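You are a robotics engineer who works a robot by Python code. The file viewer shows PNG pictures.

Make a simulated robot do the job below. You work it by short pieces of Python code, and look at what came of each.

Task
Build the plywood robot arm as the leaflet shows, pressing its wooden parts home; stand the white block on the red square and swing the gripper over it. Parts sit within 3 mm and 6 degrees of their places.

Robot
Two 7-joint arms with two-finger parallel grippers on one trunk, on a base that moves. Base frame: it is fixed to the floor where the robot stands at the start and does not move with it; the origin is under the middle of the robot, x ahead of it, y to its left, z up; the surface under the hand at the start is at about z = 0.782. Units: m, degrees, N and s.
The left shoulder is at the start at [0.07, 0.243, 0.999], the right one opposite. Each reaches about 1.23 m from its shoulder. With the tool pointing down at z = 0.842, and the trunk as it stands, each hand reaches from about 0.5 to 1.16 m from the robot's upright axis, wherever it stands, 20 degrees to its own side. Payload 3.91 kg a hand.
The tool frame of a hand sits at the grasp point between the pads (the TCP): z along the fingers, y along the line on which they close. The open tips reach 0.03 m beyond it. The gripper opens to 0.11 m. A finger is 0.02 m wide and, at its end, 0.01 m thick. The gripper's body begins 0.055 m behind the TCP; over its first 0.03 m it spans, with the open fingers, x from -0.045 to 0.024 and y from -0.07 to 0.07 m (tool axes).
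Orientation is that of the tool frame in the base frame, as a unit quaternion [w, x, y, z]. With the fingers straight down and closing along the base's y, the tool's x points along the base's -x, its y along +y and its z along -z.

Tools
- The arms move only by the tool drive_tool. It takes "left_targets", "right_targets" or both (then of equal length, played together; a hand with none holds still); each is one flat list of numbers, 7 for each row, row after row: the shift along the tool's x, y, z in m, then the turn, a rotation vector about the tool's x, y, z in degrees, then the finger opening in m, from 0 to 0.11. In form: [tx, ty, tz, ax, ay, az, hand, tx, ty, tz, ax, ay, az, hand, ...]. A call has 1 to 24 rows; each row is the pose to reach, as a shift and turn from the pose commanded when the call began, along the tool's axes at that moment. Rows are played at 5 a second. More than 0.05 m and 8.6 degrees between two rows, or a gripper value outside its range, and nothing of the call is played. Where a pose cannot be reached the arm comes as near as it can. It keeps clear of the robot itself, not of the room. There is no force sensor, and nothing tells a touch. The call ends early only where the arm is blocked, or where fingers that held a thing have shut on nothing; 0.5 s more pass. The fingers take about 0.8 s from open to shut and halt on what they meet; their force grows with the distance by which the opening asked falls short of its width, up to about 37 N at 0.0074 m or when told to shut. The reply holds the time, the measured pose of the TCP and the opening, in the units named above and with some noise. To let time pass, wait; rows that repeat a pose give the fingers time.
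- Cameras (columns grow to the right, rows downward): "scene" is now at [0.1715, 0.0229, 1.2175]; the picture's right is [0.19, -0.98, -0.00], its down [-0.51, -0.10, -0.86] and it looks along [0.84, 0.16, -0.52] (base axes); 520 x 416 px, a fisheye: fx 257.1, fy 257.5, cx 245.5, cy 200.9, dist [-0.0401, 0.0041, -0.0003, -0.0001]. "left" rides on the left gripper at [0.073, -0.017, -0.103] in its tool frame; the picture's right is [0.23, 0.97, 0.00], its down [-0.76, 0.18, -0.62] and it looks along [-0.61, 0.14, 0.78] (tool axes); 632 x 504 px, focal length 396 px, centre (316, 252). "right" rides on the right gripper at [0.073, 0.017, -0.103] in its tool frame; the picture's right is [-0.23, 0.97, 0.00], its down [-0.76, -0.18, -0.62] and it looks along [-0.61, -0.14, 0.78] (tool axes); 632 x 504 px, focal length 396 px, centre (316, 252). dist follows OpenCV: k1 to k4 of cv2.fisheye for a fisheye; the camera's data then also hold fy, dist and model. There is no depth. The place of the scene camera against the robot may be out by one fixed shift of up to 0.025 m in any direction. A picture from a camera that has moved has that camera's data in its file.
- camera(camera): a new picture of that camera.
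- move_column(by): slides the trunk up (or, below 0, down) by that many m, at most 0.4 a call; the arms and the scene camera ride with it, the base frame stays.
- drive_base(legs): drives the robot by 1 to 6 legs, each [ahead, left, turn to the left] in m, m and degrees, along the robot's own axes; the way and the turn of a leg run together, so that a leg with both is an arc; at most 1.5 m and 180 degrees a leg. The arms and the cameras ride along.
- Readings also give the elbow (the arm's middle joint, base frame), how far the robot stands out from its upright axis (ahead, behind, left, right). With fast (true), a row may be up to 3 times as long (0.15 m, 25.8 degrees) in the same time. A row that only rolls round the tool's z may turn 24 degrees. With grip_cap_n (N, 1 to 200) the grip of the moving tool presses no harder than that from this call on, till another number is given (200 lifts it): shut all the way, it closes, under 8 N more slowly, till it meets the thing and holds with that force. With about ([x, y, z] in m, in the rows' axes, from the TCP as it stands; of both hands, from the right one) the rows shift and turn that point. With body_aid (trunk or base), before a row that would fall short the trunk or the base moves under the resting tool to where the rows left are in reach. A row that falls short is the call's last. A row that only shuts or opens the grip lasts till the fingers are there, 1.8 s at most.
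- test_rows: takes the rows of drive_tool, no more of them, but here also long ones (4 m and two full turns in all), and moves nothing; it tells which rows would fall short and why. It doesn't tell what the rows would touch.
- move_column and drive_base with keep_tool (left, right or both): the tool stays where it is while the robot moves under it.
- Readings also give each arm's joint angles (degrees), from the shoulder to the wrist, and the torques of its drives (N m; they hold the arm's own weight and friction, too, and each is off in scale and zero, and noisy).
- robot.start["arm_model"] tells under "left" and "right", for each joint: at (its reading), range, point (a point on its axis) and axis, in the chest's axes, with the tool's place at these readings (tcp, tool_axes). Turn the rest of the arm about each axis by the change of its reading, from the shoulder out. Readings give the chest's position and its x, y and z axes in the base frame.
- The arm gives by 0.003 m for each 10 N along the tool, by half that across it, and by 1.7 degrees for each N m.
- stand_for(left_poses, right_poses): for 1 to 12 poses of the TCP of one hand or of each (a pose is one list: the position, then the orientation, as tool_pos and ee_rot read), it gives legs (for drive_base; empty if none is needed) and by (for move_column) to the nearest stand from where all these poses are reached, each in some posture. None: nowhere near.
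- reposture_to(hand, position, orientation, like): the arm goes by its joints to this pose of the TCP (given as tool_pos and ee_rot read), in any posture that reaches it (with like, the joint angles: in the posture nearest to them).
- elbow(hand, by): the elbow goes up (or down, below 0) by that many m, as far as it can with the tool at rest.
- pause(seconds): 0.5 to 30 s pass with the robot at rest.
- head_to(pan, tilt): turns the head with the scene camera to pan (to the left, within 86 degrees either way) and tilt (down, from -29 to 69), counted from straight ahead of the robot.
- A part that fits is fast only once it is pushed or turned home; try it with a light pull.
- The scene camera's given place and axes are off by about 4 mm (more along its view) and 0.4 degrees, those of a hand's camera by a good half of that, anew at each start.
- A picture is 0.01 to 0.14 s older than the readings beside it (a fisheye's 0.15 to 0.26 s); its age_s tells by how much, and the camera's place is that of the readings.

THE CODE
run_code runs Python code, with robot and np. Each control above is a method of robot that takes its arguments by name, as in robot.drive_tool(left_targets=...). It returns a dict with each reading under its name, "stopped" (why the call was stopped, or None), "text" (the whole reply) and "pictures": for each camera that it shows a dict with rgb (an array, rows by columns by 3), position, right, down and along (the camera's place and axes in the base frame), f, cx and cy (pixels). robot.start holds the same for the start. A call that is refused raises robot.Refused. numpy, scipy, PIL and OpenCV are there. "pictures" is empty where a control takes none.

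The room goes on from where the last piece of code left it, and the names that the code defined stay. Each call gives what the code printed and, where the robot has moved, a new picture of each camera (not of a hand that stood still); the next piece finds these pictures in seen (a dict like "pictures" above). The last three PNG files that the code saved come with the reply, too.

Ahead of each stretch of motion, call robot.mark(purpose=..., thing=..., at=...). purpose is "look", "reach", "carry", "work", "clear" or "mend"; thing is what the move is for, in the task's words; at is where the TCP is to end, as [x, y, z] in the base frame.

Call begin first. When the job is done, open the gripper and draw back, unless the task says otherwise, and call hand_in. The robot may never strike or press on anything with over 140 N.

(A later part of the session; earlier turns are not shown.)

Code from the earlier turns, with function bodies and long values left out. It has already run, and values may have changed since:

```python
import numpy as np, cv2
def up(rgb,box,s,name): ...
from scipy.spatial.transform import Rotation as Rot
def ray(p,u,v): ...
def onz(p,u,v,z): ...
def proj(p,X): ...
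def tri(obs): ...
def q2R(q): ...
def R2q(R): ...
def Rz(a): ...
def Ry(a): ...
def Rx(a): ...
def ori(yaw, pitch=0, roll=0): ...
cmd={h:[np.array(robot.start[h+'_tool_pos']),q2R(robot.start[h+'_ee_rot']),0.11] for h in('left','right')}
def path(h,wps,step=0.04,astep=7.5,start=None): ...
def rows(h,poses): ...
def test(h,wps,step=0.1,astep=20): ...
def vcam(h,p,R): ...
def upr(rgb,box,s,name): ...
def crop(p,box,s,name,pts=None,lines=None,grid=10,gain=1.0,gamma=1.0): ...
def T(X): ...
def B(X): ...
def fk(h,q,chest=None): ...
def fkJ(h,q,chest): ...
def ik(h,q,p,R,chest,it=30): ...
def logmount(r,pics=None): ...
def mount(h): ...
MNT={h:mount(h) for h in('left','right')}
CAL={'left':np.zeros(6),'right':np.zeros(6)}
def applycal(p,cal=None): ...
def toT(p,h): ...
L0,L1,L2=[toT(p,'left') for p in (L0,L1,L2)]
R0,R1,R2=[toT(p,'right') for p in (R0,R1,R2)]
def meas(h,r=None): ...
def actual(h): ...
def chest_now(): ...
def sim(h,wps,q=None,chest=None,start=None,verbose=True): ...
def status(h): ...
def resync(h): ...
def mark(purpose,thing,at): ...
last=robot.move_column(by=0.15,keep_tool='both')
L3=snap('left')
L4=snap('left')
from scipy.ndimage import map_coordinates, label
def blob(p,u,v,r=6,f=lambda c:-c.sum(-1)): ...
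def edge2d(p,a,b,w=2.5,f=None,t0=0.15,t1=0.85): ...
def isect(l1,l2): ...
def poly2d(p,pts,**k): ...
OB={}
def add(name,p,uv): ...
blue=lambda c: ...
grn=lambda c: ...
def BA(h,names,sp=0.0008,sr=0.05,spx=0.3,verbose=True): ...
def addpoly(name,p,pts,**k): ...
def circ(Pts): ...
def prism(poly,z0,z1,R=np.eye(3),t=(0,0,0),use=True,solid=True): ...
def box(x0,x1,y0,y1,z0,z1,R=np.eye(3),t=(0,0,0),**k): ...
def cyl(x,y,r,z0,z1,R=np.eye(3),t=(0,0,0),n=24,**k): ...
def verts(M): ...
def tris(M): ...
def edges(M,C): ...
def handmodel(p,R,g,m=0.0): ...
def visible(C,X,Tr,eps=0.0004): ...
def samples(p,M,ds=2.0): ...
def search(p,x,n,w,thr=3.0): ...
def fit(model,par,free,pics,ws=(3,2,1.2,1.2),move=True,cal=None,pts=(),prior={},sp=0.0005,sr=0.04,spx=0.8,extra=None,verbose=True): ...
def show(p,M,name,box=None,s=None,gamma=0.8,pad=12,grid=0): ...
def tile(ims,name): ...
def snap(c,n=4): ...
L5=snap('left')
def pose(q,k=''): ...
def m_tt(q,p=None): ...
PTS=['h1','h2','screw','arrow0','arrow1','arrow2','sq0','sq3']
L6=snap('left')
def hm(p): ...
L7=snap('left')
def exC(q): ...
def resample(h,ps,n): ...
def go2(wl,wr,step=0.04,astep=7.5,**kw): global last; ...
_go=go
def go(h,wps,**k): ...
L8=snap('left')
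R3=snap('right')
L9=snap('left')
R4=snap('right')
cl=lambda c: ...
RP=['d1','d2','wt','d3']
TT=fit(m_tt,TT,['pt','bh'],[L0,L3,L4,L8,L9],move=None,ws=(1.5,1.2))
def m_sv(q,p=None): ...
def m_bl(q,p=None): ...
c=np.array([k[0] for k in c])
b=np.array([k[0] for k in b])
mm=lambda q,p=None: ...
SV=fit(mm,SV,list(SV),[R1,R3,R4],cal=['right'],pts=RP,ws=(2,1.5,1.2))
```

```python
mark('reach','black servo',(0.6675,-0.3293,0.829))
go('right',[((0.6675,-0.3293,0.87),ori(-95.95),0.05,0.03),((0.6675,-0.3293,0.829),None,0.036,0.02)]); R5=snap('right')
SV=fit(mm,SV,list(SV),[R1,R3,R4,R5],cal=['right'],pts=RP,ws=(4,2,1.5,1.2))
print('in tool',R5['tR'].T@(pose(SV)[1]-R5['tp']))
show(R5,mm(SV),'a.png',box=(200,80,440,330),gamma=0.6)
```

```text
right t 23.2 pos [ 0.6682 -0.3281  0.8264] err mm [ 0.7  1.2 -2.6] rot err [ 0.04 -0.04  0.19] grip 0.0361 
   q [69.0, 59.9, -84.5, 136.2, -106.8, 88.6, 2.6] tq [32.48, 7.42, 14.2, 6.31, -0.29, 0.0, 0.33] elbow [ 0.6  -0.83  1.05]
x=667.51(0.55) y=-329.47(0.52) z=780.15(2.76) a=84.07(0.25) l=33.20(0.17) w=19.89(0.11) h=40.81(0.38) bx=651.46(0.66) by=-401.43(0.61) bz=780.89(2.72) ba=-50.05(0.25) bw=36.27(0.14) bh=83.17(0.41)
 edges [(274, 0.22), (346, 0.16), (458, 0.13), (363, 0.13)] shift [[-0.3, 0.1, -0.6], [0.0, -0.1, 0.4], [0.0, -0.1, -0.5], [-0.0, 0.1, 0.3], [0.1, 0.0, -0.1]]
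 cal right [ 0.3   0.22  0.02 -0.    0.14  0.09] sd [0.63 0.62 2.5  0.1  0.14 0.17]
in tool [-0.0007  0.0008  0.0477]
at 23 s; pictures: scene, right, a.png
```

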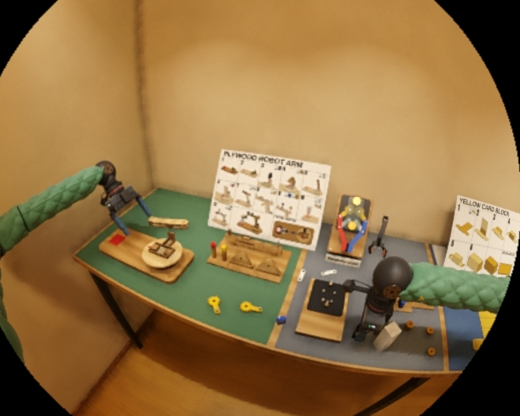

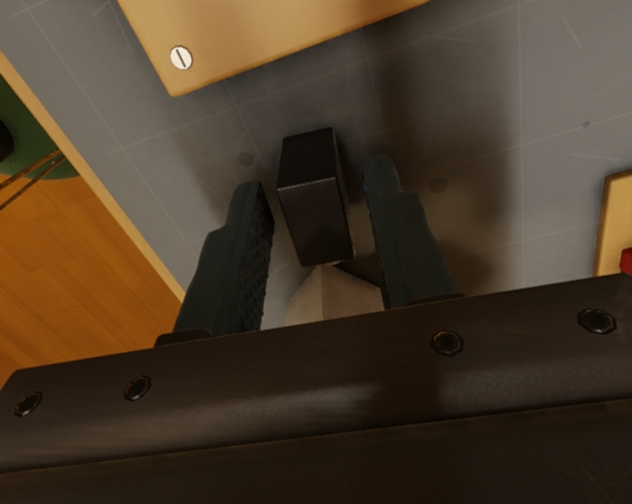

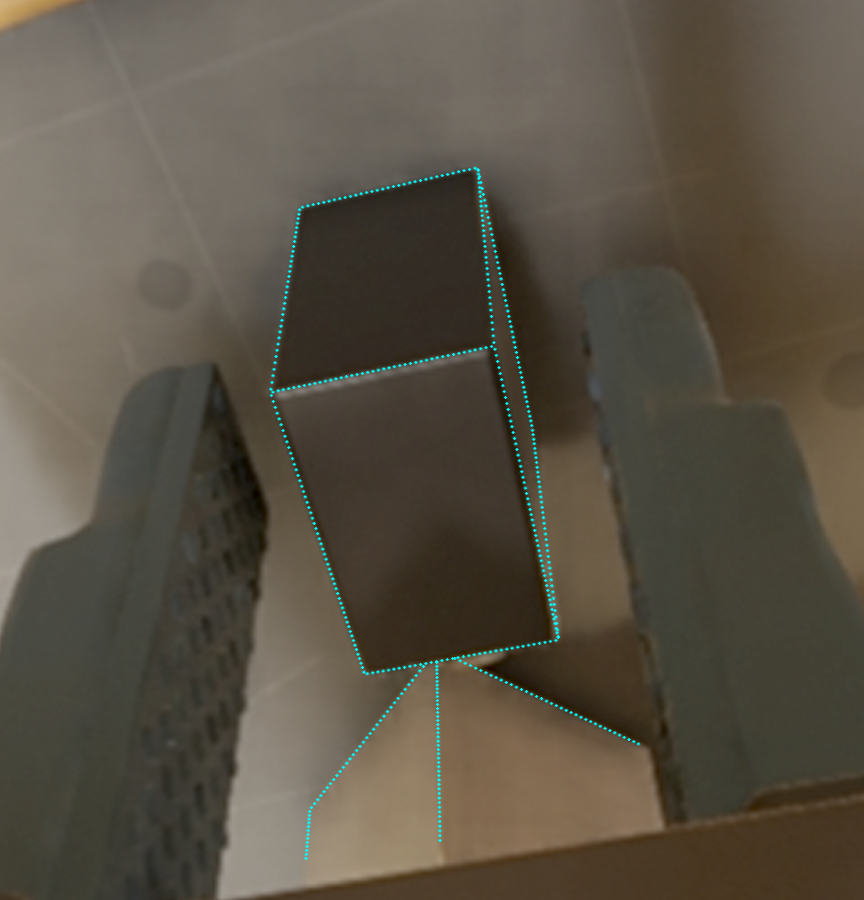

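```python
go('right',[(None,None,0.008)],grip_cap_n=25,quiet=True); R6=snap('right'); print(last['right_grip_width'])
def tt(x,y,z): R,t=pose(TT); return t+R@np.array([x,y,z])*1e-3
mark('carry','black servo',tt(44.5,0,47))
go('right',[((0.6675,-0.327,0.86),None,None,0.02),((0.675,-0.27,0.94),ori(-103),None),((0.74,0.15,0.97),ori(-165),None,0.048),(tt(44,0,100),ori(-180.2),None)])
R7=snap('right');L10=snap('left')
```

```text
0.0192
STOPPED stopped in row 8 (right hand): the held thing left the tool; the commanded pose is now the measured one t: 26.6
left_tool_pos: [0.6509, 0.5936, 0.9115]
left_ee_rot: [0.235, 0.598, 0.744, -0.186]
left_grip_width: 0.1097
left_joint angles: [70.3, 69.9, -72.0, 88.1, 117.9, -85.2, -85.5]
left_joint torques: [32.51, 12.99, 18.32, 2.54, 0.89, -0.34, 0.05]
left_elbow: [0.1291, 0.6058, 1.0853]
right_tool_pos: [0.708, 0.0006, 0.9504]
right_ee_rot: [0.002, 0.808, 0.589, 0.0]
right_grip_width: 0.0086
right_joint angles: [79.3, 37.3, -79.0, 127.0, -94.7, 98.7, 39.6]
right_joint torques: [40.97, -0.83, 15.39, 2.6, -0.32, -0.06, 0.33]
right_elbow: [0.8495, -0.4779, 1.0687]
right joints allow a turn about the tool's z of: [130.0, -210.0]
trunk travel left (down, up): [-0.595, 0.345]
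robot x, y, heading: [0.16, -0.1821, 23.6]
stands out: [0.835, 0.27, 0.821, 0.623]
chest position: [0.1699, -0.1784, 1.1493]
chest axes: [[0.9182, 0.396, -0.0085], [-0.396, 0.9182, -0.0023], [0.0069, 0.0054, 1.0]]
head pan, tilt: [11.0, 30.7]
stopped in row 8 (right hand): the held thing left the tool; the commanded pose is now the measured one
right t 26.6 pos [ 0.693  -0.1526  0.9483] err mm [ -83.2 -462.4   13.4] rot err [-0.21  0.04 59.84] grip 0.0086 
   q [79.3, 37.3, -79.0, 127.0, -94.7, 98.7, 39.6] tq [40.97, -0.83, 15.39, 2.6, -0.32, -0.06, 0.33] elbow [ 0.73 -0.65  1.07]
Traceback (most recent call last):
  File "code27", line 5, in <module>
    go('right',[((0.6675,-0.327,0.86),None,None,0.02),((0.675,-0.27,0.94),ori(-103),None),((0.74,0.15,0.97),ori(-165),None,0.048),(tt(44,0,100),ori(-180.2),None)])
    ~~^^^^^^^^^^^^^^^^^^^^^^^^^^^^^^^^^^^^^^^^^^^^^^^^^^^^^^^^^^^^^^^^^^^^^^^^^^^^^^^^^^^^^^^^^^^^^^^^^^^^^^^^^^^^^^^^^^^^^^^^^^^^^^^^^^^^^^^^^^^^^^^^^^^^^^^^^^^^^
  File "code23", line 21, in go
    if r['stopped'] or 'short' in r['text']: raise RuntimeError('stopped')
                                             ^^^^^^^^^^^^^^^^^^^^^^^^^^^^^
RuntimeError: stopped
at 27 s; pictures: scene, right
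```

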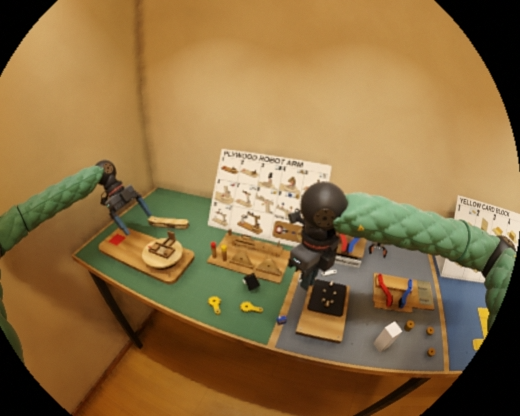

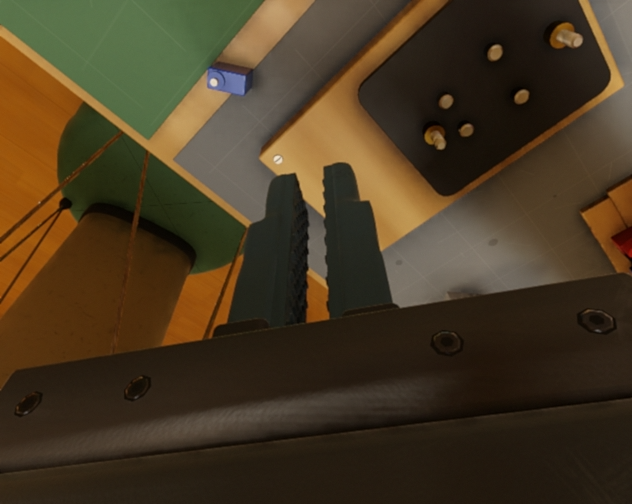

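```python
resync('right'); cmd['right'][2]=0.008
R7=snap('right');L10=snap('left');S3=snap('scene',10)
crop(R6,(200,80,440,330),4,'a.png',gamma=0.5,grid=0)
crop(S3,(190,230,420,370),7,'b.png',grid=0)
tile([crop(p,(150,190,350,320),4.5,None,grid=0,gamma=0.7)[::-1,::-1] for p in (L9,L10)],'c.png')
print(onz(S3,251,283,0.795))
```

```text
[0.743  0.0091 0.795 ]
at 27 s; pictures: a.png, b.png, c.png
```

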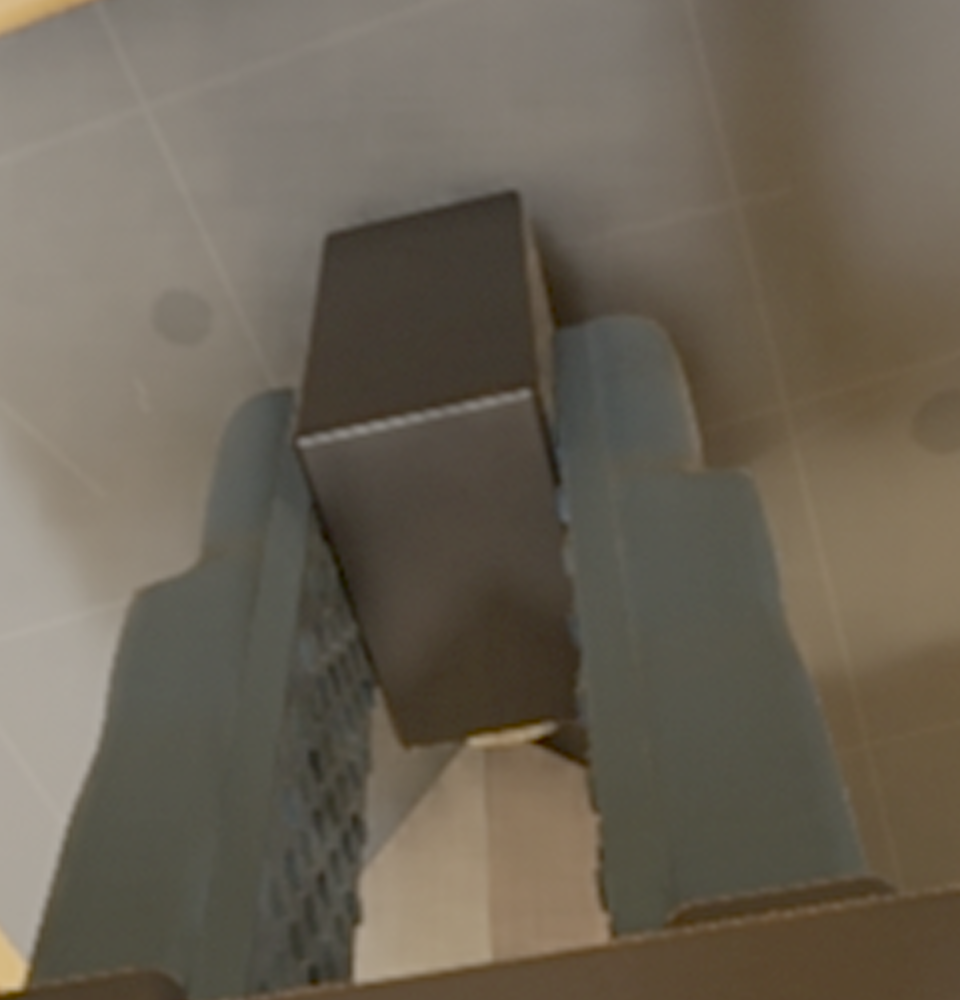

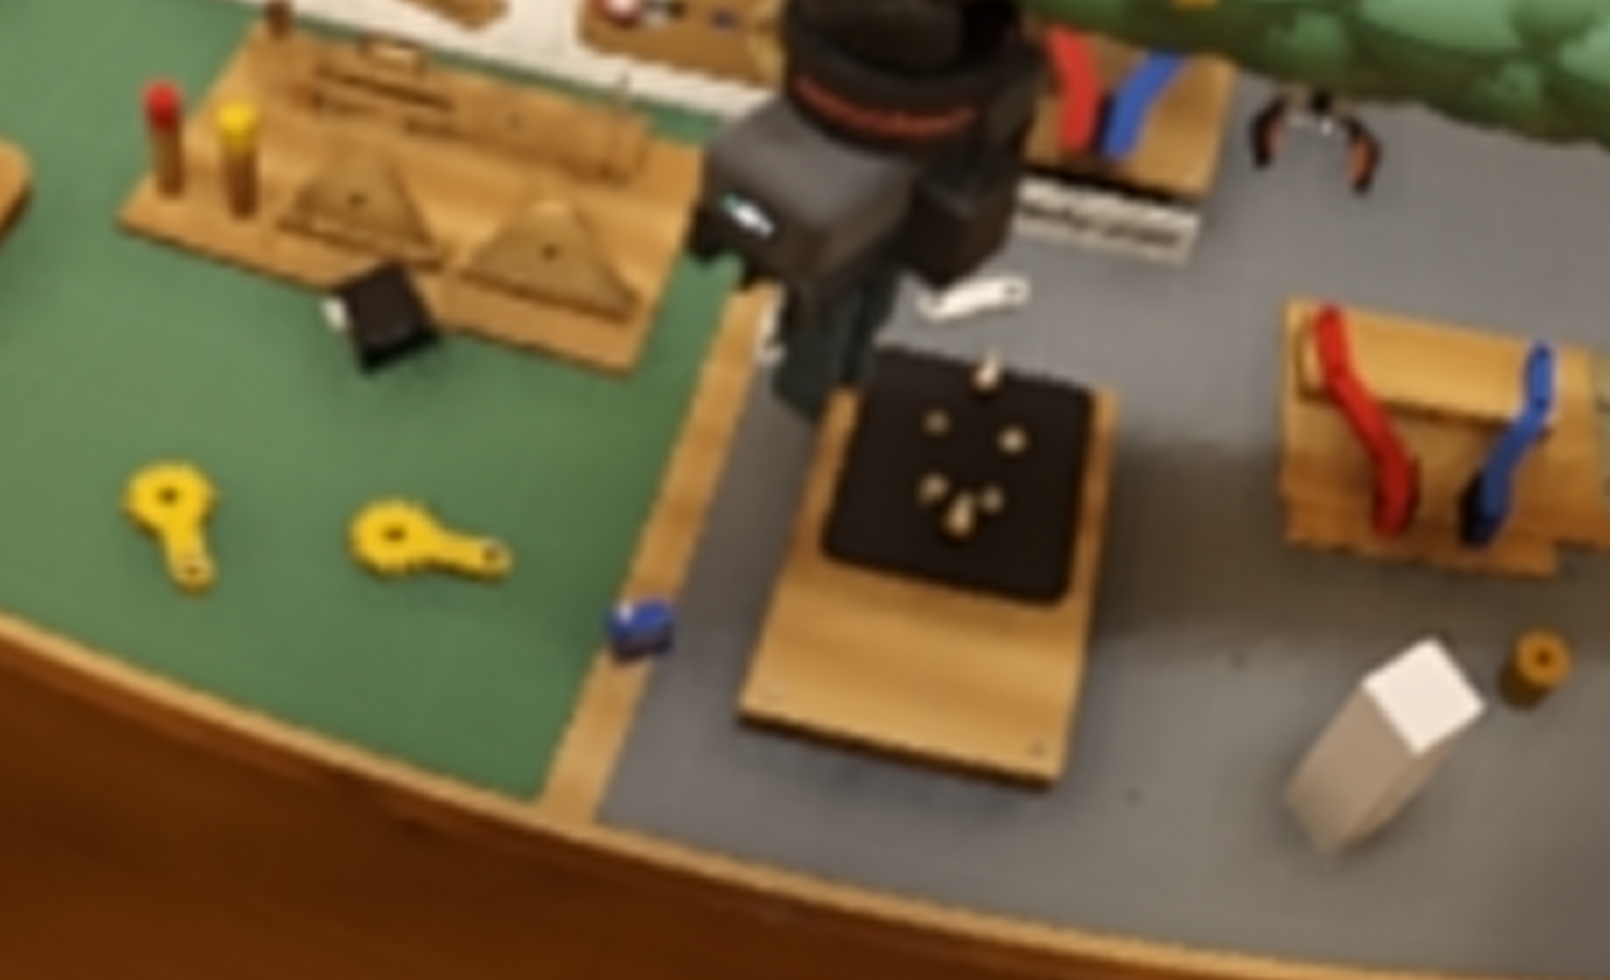

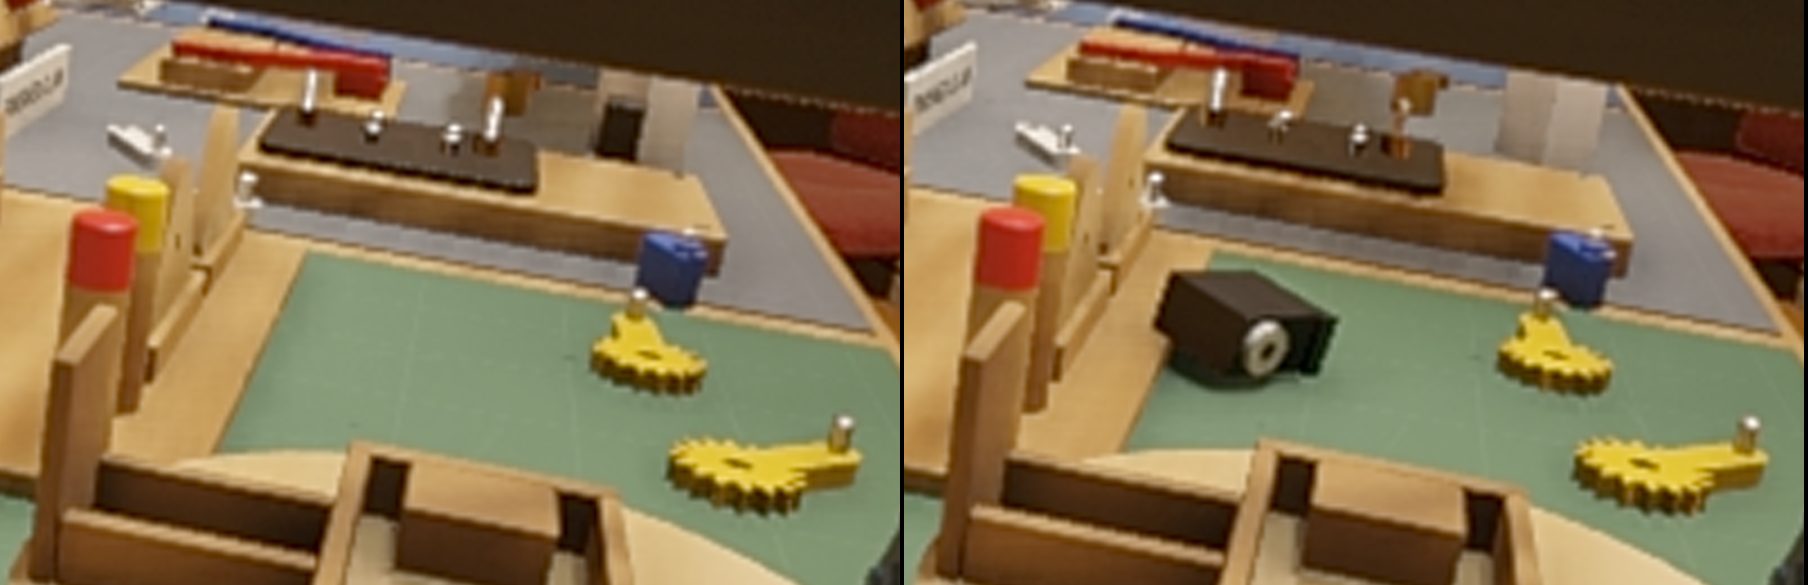

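```python
print(tri([(S3,245,275),(L10,273,248)]))
mark('mend','black servo',(0.765,0.03,0.82))
go('right',[((0.765,0.03,0.93),ori(-145),0.07)]); R8=snap('right')
crop(R8,(200,0,440,200),6,'a.png',gamma=0.5)
crop(L10,(245,225,305,270),20,'b.png',gamma=0.5,grid=5)
```

```text
(array([0.7677, 0.0371, 0.7958]), [array([ 0.2, -0.5]), array([-0.8, -0.9])])
right t 28.4 pos [0.7638 0.0322 0.9314] err mm [-1.2  2.2  1.4] rot err [-0.21  0.04 -0.26] grip 0.0695 
   q [79.6, 17.7, -80.3, 104.0, -98.7, 98.6, 60.7] tq [49.61, -1.55, 18.89, 5.51, -0.04, 0.08, 0.22] elbow [ 0.77 -0.47  1.06]
at 28 s; pictures: scene, right, a.png, b.png
```

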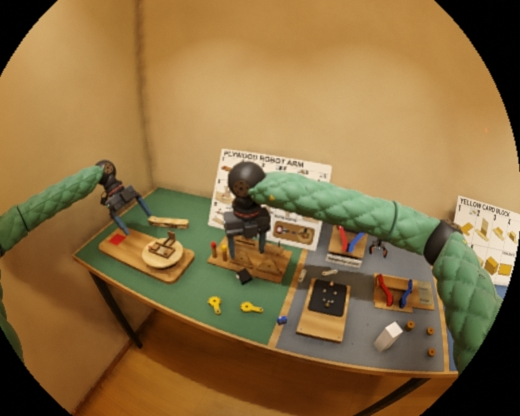

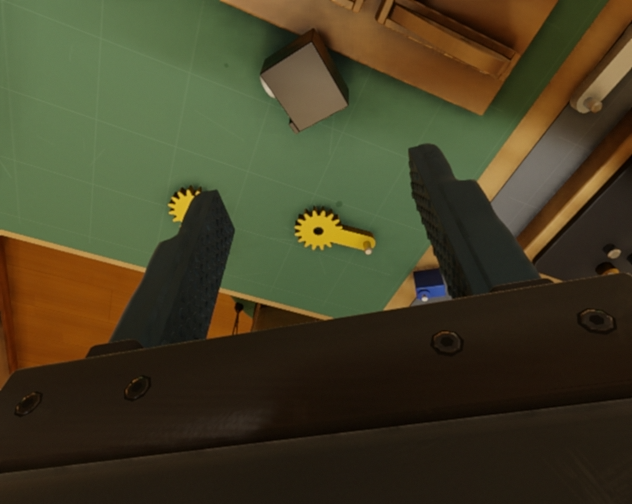

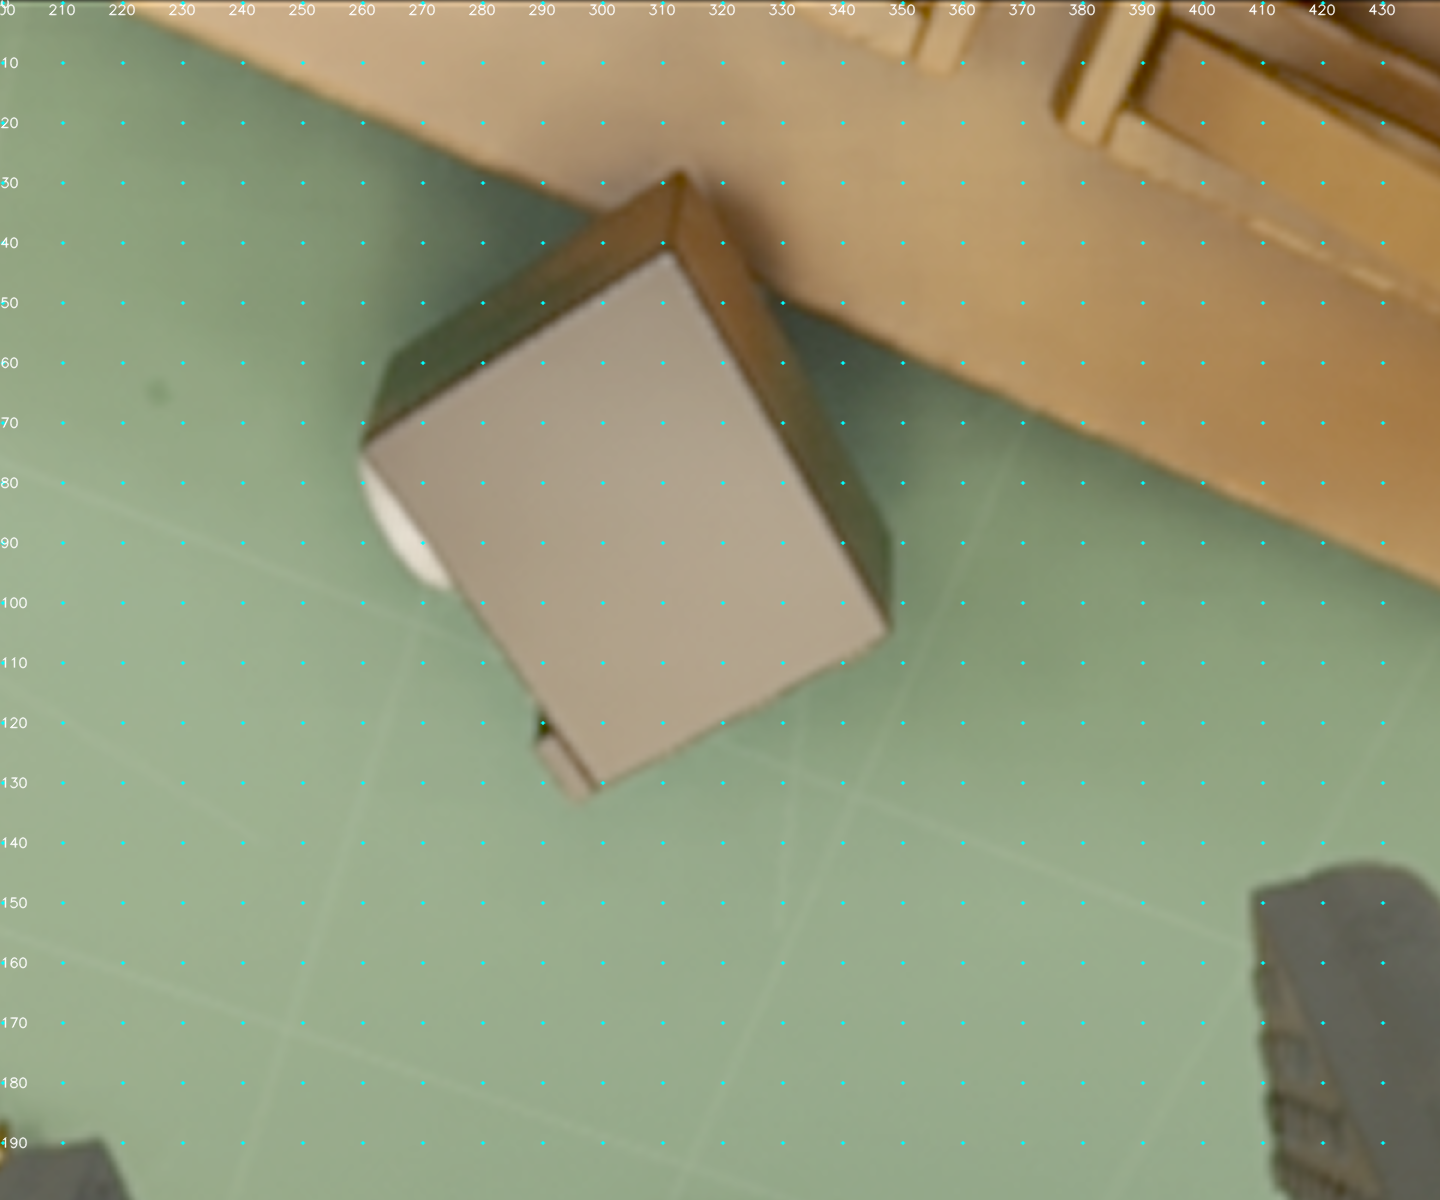

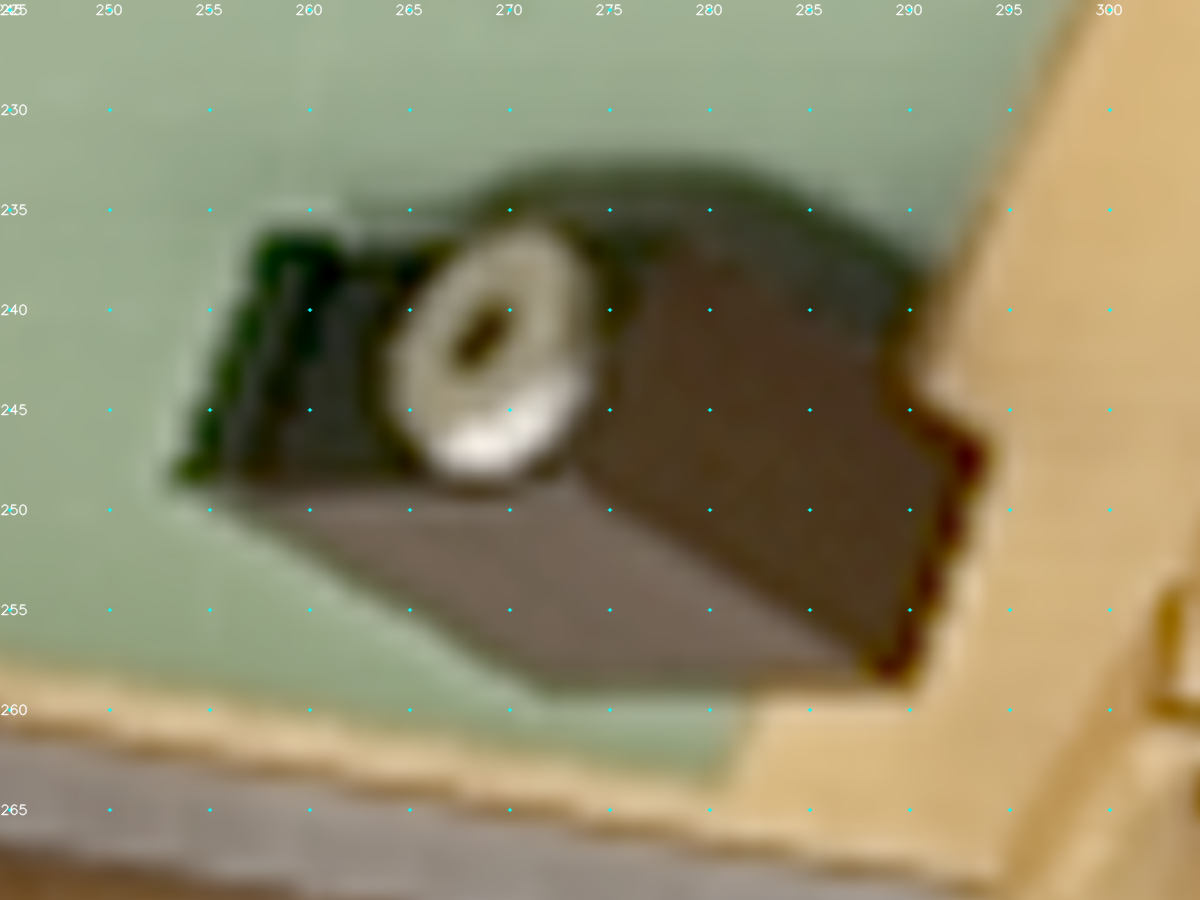

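```python
def pose6(q,k=''): return cv2.Rodrigues(np.radians([q[k+'rx'],q[k+'ry'],q[k+'rz']]))[0]@q[k+'R0'],np.array([q[k+'x'],q[k+'y'],q[k+'z']])*1e-3
def mk6(R,t,k=''): return {k+'R0':np.array(R),k+'rx':0.,k+'ry':0.,k+'rz':0.,k+'x':t[0]*1e3,k+'y':t[1]*1e3,k+'z':t[2]*1e3}
P6=lambda k='':[k+s for s in('x','y','z','rx','ry','rz')]
def pnp(p,X,uv):
    K=np.array([[p['f'],0,p['cx']],[0,p['f'],p['cy']],[0,0,1]])
    ok,rv,tv=cv2.solvePnP(np.array(X,float)*1e-3,np.array(uv,float),K,None,flags=cv2.SOLVEPNP_SQPNP)
    Rc=np.array([p['right'],p['down'],p['along']]).T; return Rc@cv2.Rodrigues(rv)[0],p['position']+Rc@tv[:,0]
YZX=np.array([[0,0,1],[1,0,0],[0,1,0.]])   # prism (a,b,c) -> local (y,z,x)
def servo(R,t): return [box(-16.55,16.55,-9.95,9.95,0,40.4,R,t),box(-20,-16.55,-9.95,9.95,0,6.5,R,t),cyl(0,30,9,-20,-16.55,R@YZX,t)]
R_,t_=pnp(R8,[(-16.55,10,40.4),(16.55,10,40.4),(16.55,10,0),(-16.55,10,0),(16.55,-10,40.4),(-16.55,-10,40.4),(16.55,-10,0)]*np.array([1,-1,1]),[(259.7,74.3),(311,41),(348,105),(299.5,131.5),(313.3,27.7),(264.5,59),(348,89)])
print(R_,t_)
q=fit(lambda q,p:servo(*pose6(q)),mk6(R_,t_),P6(),[R8],move=None)
q=fit(lambda q,p:servo(*pose6(q)),q,P6(),[R8,L10]); Rs,ts=pose6(q); print(Rs,ts,verts(servo(Rs,ts))[:,2].min())
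tile([show(p,servo(Rs,ts),None,gamma=0.6) for p in (R8,L10)],'a.png')
# grasp: tool z = servo +y (down) leaned 20 deg toward servo -z, tool x toward servo top
def frame(z,x):
    z=np.array(z,float)/np.linalg.norm(z); x=np.array(x,float); x=x-z*(x@z); x/=np.linalg.norm(x); return np.array([x,np.cross(z,x),z]).T
al=np.radians(20); Gl=frame([0,np.cos(al),-np.sin(al)],[0,0,1]); gl=np.array([-1.7,4.5,27])*1e-3-0.03*Gl[:,2]
Rg,pg=Rs@Gl,ts+Rs@gl; print(Rg,pg)
Mh=handmodel(pg,Rg,0.052); print([m['V'][4:] for m in Mh[:2]]); print('cam',pg+Rg@MNT['right'][0], 'body',Mh[4]['V'][4:])
Rup=Rz(-70); tup=tt(-45,0,0); Rp,pp=Rup@Gl,tup+Rup@gl; print(Rp,pp)
w=[(pg-0.05*Rg[:,2],Rg,0.055),(pg,Rg,None),(pg+[0,0,0.05],None,None),((0.69,0.1,0.92),Rp@Ry(-25).T@np.eye(3) if False else ori(-148,-40),None),(pp+[0,0,0.04],Rp,None),(pp,None,None)]
sim('right',w);test('right',w)
```

```text
[[ 0.7884  0.1653  0.5926]
 [-0.6024  0.0119  0.7981]
 [ 0.1249 -0.9862  0.1089]] [0.7588 0.0228 0.7911]
x=759.20(0.17) y=22.73(0.09) z=791.30(0.62) rx=-0.15(0.35) ry=-1.33(0.37) rz=0.07(0.21)
 edges [(243, 0.25)] shift []
x=759.52(0.41) y=22.55(0.51) z=793.94(0.50) rx=-0.69(0.31) ry=-1.28(0.31) rz=0.03(0.19)
 edges [(235, 0.14), (125, 0.37)] shift [[-0.0, -0.1, 0.2], [0.0, 0.1, -0.2]]
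[[ 0.7856  0.1872  0.5898]
 [-0.6004  0.0001  0.7997]
 [ 0.1496 -0.9823  0.1125]] [0.7595 0.0226 0.7939] 0.7811699046355614
[[ 0.6182  0.7856 -0.0258]
 [ 0.7515 -0.6004 -0.2734]
 [-0.2302  0.1496 -0.9616]] [0.7757 0.0534 0.8211]
[array([[0.7892, 0.022 , 0.7985],
       [0.8016, 0.0371, 0.7939],
       [0.8094, 0.0311, 0.7954],
       [0.797 , 0.016 , 0.8   ]]), array([[0.7483, 0.0533, 0.7907],
       [0.7607, 0.0683, 0.7861],
       [0.7529, 0.0743, 0.7846],
       [0.7405, 0.0593, 0.7892]])]
cam [0.8369 0.1262 0.9059] body [[ 0.6904  0.0796  0.8732]
 [ 0.7306  0.1285  0.8582]
 [ 0.8484  0.0384  0.8807]
 [ 0.8082 -0.0104  0.8956]]
[[ 0.3214  0.342   0.883 ]
 [ 0.117  -0.9397  0.3214]
 [ 0.9397  0.     -0.342 ]] [0.6644 0.3037 0.8721]
q [ 80.   9. -89.  90. -97. 106.  41.] err 0.000 elbow [ 0.765 -0.381  1.06 ] wrist [0.782 0.119 1.052]
q [  78.   10.  -91.   91. -100.  103.   41.] err 0.000 elbow [ 0.761 -0.394  1.036] wrist [0.781 0.105 1.004]
q [ 80.  10. -88.  92. -97. 106.  41.] err 0.000 elbow [ 0.766 -0.395  1.061] wrist [0.781 0.105 1.054]
q [  78.   14.  -89.  119. -141.   89.   82.] err 0.000 elbow [ 0.763 -0.432  1.037] wrist [0.586 0.035 1.065]
q [  86.  -13. -106.   96. -164.   95.  107.] err 0.000 elbow [ 0.714 -0.19   1.105] wrist [0.497 0.243 0.977]
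q [  85.  -14. -109.   95. -164.   94.  111.] err 0.000 elbow [ 0.708 -0.182  1.096] wrist [0.497 0.243 0.937]
every row is in reach
at 28 s; pictures: scene, a.png
```

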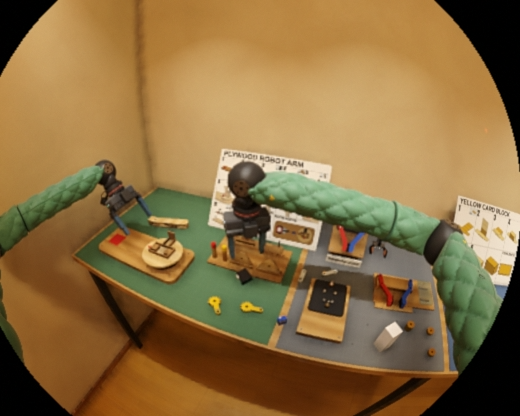

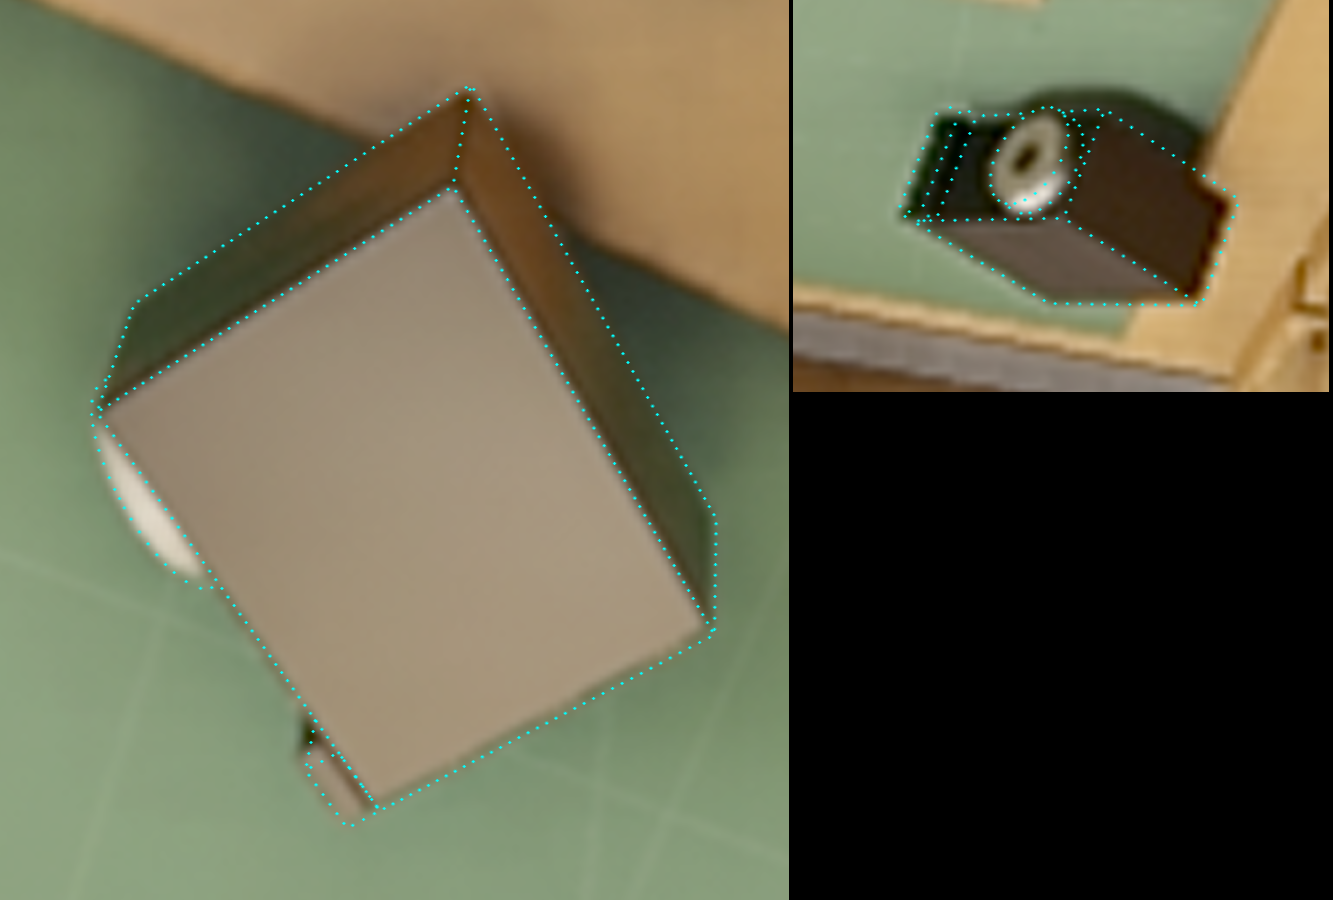

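```python
print(tri([(L0,234.3,198),(L8,131.5,278)]),tri([(L0,279.5,198.5),(L8,161.5,266.5)]))
mark('mend','black servo',pg)
go('right',[(pg-0.05*Rg[:,2],Rg,0.052,0.03),(pg+[0,0,0.001],Rg,0.05,0.015)]); R9=snap('right')
q=fit(lambda q,p:servo(*pose6(q)),q,P6(),[R8,R9,L10],ws=(5,3,2,1.2)); Rs,ts=pose6(q)
def intool(p,R,t): return p['tR'].T@R,p['tR'].T@(t-p['tp'])
a,b=intool(R9,Rs,ts); print(a,b,-Gl.T@gl)
show(R9,servo(Rs,ts),'a.png',box=(180,80,460,330),gamma=0.6)
```

```text
(array([0.8208, 0.1276, 0.8496]), [array([-0.1, -0.3]), array([0.2, 0.2])]) (array([0.8215, 0.1655, 0.849 ]), [array([-0. , -0.1]), array([0.1, 0.1])])
right t 30.5 pos [0.7754 0.0507 0.824 ] err mm [-0.3 -2.7  1.8] rot err [ 0.16  0.16 -0.29] grip 0.0516 
   q [85.0, 10.4, -98.2, 92.9, -93.2, 96.3, 42.7] tq [49.08, -2.88, 18.23, 3.18, -0.08, 0.35, 0.35] elbow [ 0.77 -0.4   1.1 ]
x=760.11(0.32) y=23.13(0.37) z=794.29(0.36) rx=-0.07(0.15) ry=-0.87(0.14) rz=0.10(0.09)
 edges [(238, 0.2), (300, 0.14), (129, 0.39)] shift [[0.5, 0.3, 0.4], [-0.8, -0.4, -0.3], [0.3, 0.1, -0.1]]
[[ 0.0074  0.3457  0.9383]
 [ 1.     -0.0087 -0.0047]
 [ 0.0066  0.9383 -0.3458]] [-0.0216 -0.      0.0366] [-0.0269  0.0017  0.035 ]
at 30 s; pictures: scene, right, a.png
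```

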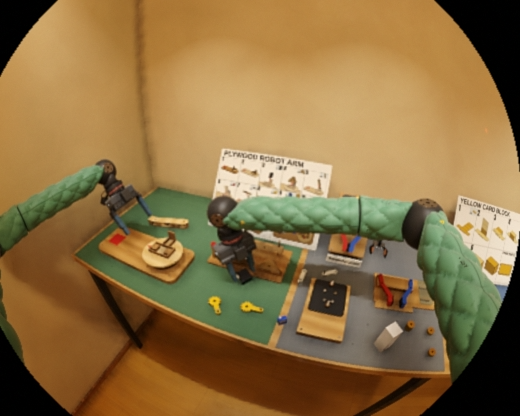

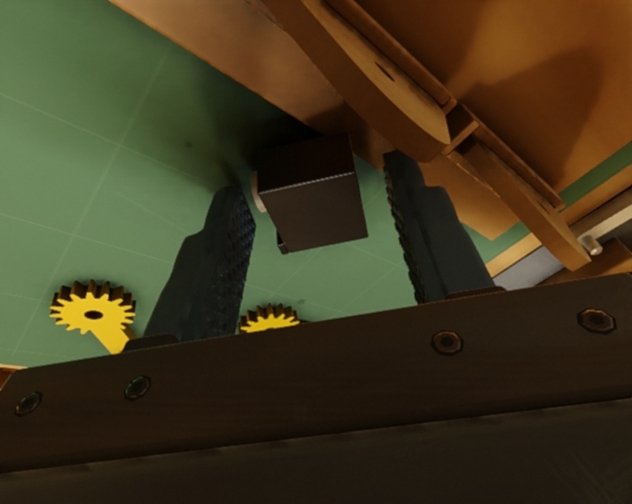

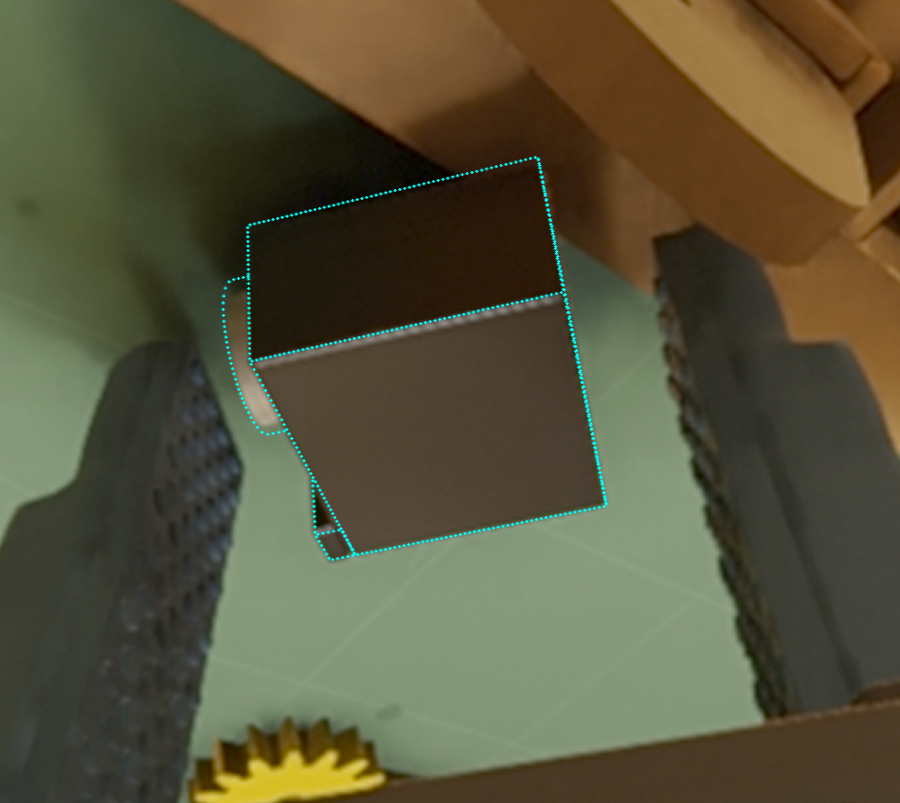

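```python
def tshift(h,d): return cmd[h][0]+cmd[h][1]@np.array(d)*1e-3
go('right',[(tshift('right',(3.5,-1.5,0.5)),None,None),(None,None,0.0)],grip_cap_n=200)
R10=snap('right')
def held(model,p,Rl,tl,ws=(6,4,2,1.2),free=None,pics=None,**k):
    q=mk6(Rl,tl)
    def m(q,_):
        a,b=pose6(q); return model(p['tR']@a,p['tp']+p['tR']@b)
    q=fit(m,q,free or P6(),pics or [p],ws=ws,move=None,**k); return pose6(q)
H=held(servo,R10,a,b+np.array([-3.5,1.7,-0.5])*1e-3); print(H)
go('right',[(cmd['right'][0]+[-0.003,0,0.02],None,None,0.01),(cmd['right'][0]+[-0.03,0.005,0.06],None,None,0.02)]); R11=snap('right')
H=held(servo,R11,*H); print(H)
def inw(p,H): return p['tR']@H[0],p['tp']+p['tR']@H[1]
show(R11,servo(*inw(R11,H)),'a.png',box=(180,80,460,330),gamma=0.6)
```

```text
right t 31.3 pos [0.7773 0.0539 0.8228] err mm [ 0.6 -2.9  2.1] rot err [ 0.25 -0.21 -0.26] grip 0.0364 
   q [84.9, 9.9, -98.3, 92.3, -93.5, 96.2, 42.7] tq [51.86, -1.67, 18.29, 3.35, 0.09, 0.43, 0.22] elbow [ 0.77 -0.4   1.1 ]
x=-28.58(0.31) y=0.98(0.17) z=38.31(0.40) rx=0.05(0.34) ry=-0.92(0.18) rz=0.34(0.19)
 edges [(203, 0.12)] shift []
(array([[ 0.0014,  0.3307,  0.9437],
       [ 1.    , -0.0077,  0.0012],
       [ 0.0076,  0.9437, -0.3307]]), array([-0.0286,  0.001 ,  0.0383]))
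right t 32.9 pos [0.7471 0.0608 0.8804] err mm [ 0.4 -0.9 -0.3] rot err [ 0.02  0.15 -0.17] grip 0.0364 
   q [87.7, 9.6, -95.6, 96.1, -89.6, 99.5, 46.3] tq [50.34, -0.62, 18.36, 3.78, -0.16, 0.55, 0.45] elbow [ 0.77 -0.39  1.13]
x=-29.78(0.19) y=0.72(0.14) z=39.71(0.26) rx=-0.30(0.32) ry=-0.50(0.14) rz=-0.15(0.17)
 edges [(206, 0.09)] shift []
(array([[ 0.004 ,  0.3224,  0.9466],
       [ 1.    , -0.0035, -0.003 ],
       [ 0.0024,  0.9466, -0.3224]]), array([-0.0298,  0.0007,  0.0397]))
at 33 s; pictures: scene, right, a.png
```

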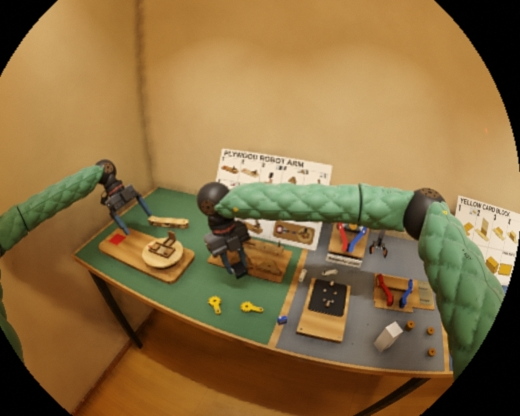

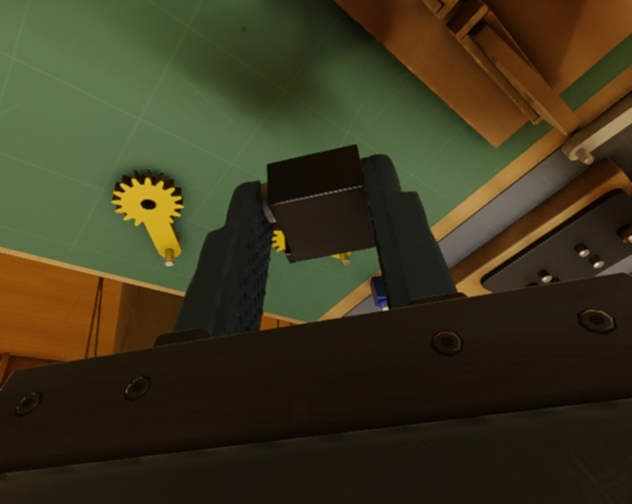

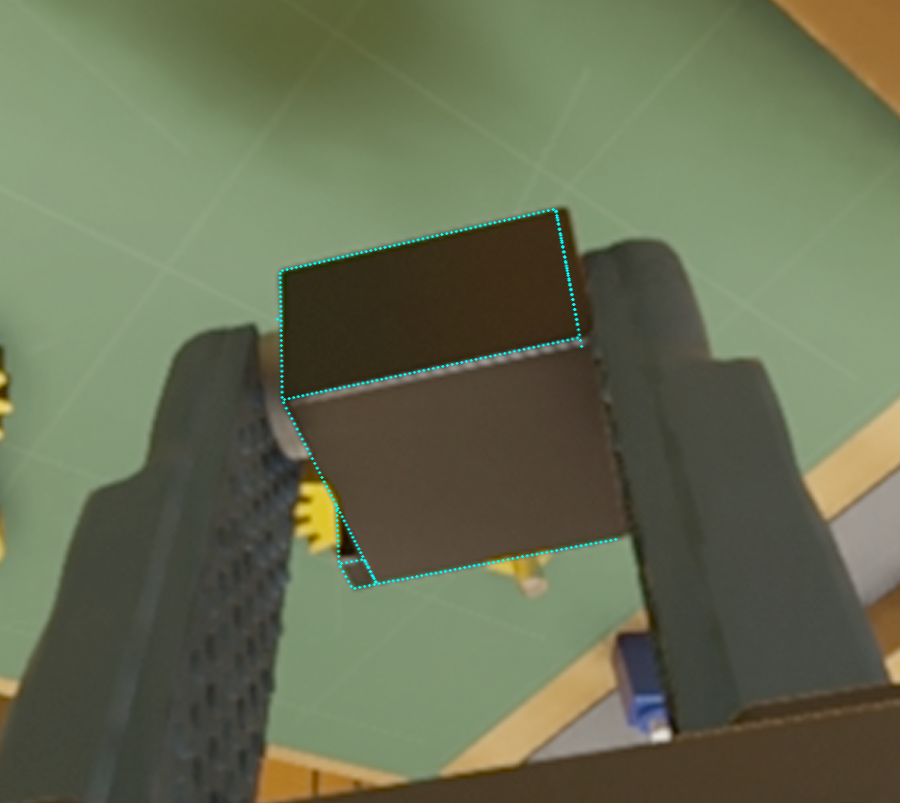

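```python
def search(p,x,n,w,thr=2.0):
    if 'ch2' not in p: p['ch2']=[cv2.GaussianBlur((p['rgb'][...,i]/255.+0.01)**0.6*255,(0,0),0.55) for i in range(3)]
    o=np.arange(-w-1,w+1.01,.25); X=x[:,None]+o[None,:,None]*n[:,None]
    G=np.sqrt(sum(np.gradient(map_coordinates(c,[X[...,1],X[...,0]],order=3,mode='nearest'),.25,axis=1)**2 for c in p['ch2']))
    pk=np.zeros_like(G,bool); pk[:,1:-1]=(G[:,1:-1]>G[:,:-2])&(G[:,1:-1]>=G[:,2:]); pk&=np.abs(o)<=w
    sc=G*pk*np.exp(-(o/w)**2); k=np.clip(sc.argmax(1),1,len(o)-2); a=np.arange(len(x)); g=G[a,k]
    den=G[a,k-1]-2*g+G[a,k+1]; off=o[k]+.25*np.clip(.5*(G[a,k-1]-G[a,k+1])/np.where(den<0,den,-1),-1,1)
    return x+n*off[:,None],(sc.max(1)>0)*np.clip((g-thr)/8,0,1)
H=held(servo,R11,a,np.array([-25.1,1.7,36])*1e-3,ws=(3,2,1.2),prior={'y':(1.7,0.3),'z':(36,0.3)})
def toolfor(H,R,t): Rt=R@H[0].T; return t-Rt@H[1],Rt
Rup=Rz(-62); tup=tt(-44.5,-3,0)+Rup@[0.0017,0,0]
pp,Rp=toolfor(H,Rup,tup)
w=[((0.695,0.13,0.91),ori(-148,-42),None),(pp+[0,0,0.03],Rp,None)]
test('right',w+[(pp,None,None)])
mark('mend','black servo',pp)
go('right',w,step=0.03,astep=6); R12=snap('right');L11=snap('left')
H=held(servo,R12,*H,ws=(3,2,1.2),prior={'y':(1.7,0.3),'z':(36,0.3)})
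M=lambda p:m_tt(TT)+servo(*inw(R12,H))
tile([show(p,M(p),None,gamma=0.7) for p in (R12,L11)],'a.png')
```

```text
x=-26.61(0.19) y=1.77(0.13) z=35.96(0.22) rx=0.12(0.31) ry=-0.02(0.15) rz=0.47(0.16)
 edges [(215, 0.21)] shift []
every row is in reach
right t 37.3 pos [0.667  0.294  0.9012] err mm [ 1.1 -2.  -1. ] rot err [-0.09  0.21  0.02] grip 0.0364 
   q [92.7, -11.2, -111.1, 101.0, -161.2, 87.4, 112.2] tq [44.08, 0.46, 17.17, 0.83, -1.27, 0.6, 0.19] elbow [ 0.72 -0.21  1.16]
x=-26.55(0.20) y=1.96(0.11) z=36.15(0.22) rx=-0.36(0.29) ry=0.60(0.14) rz=-0.02(0.14)
 edges [(180, 0.09)] shift []
at 37 s; pictures: scene, right, a.png
```

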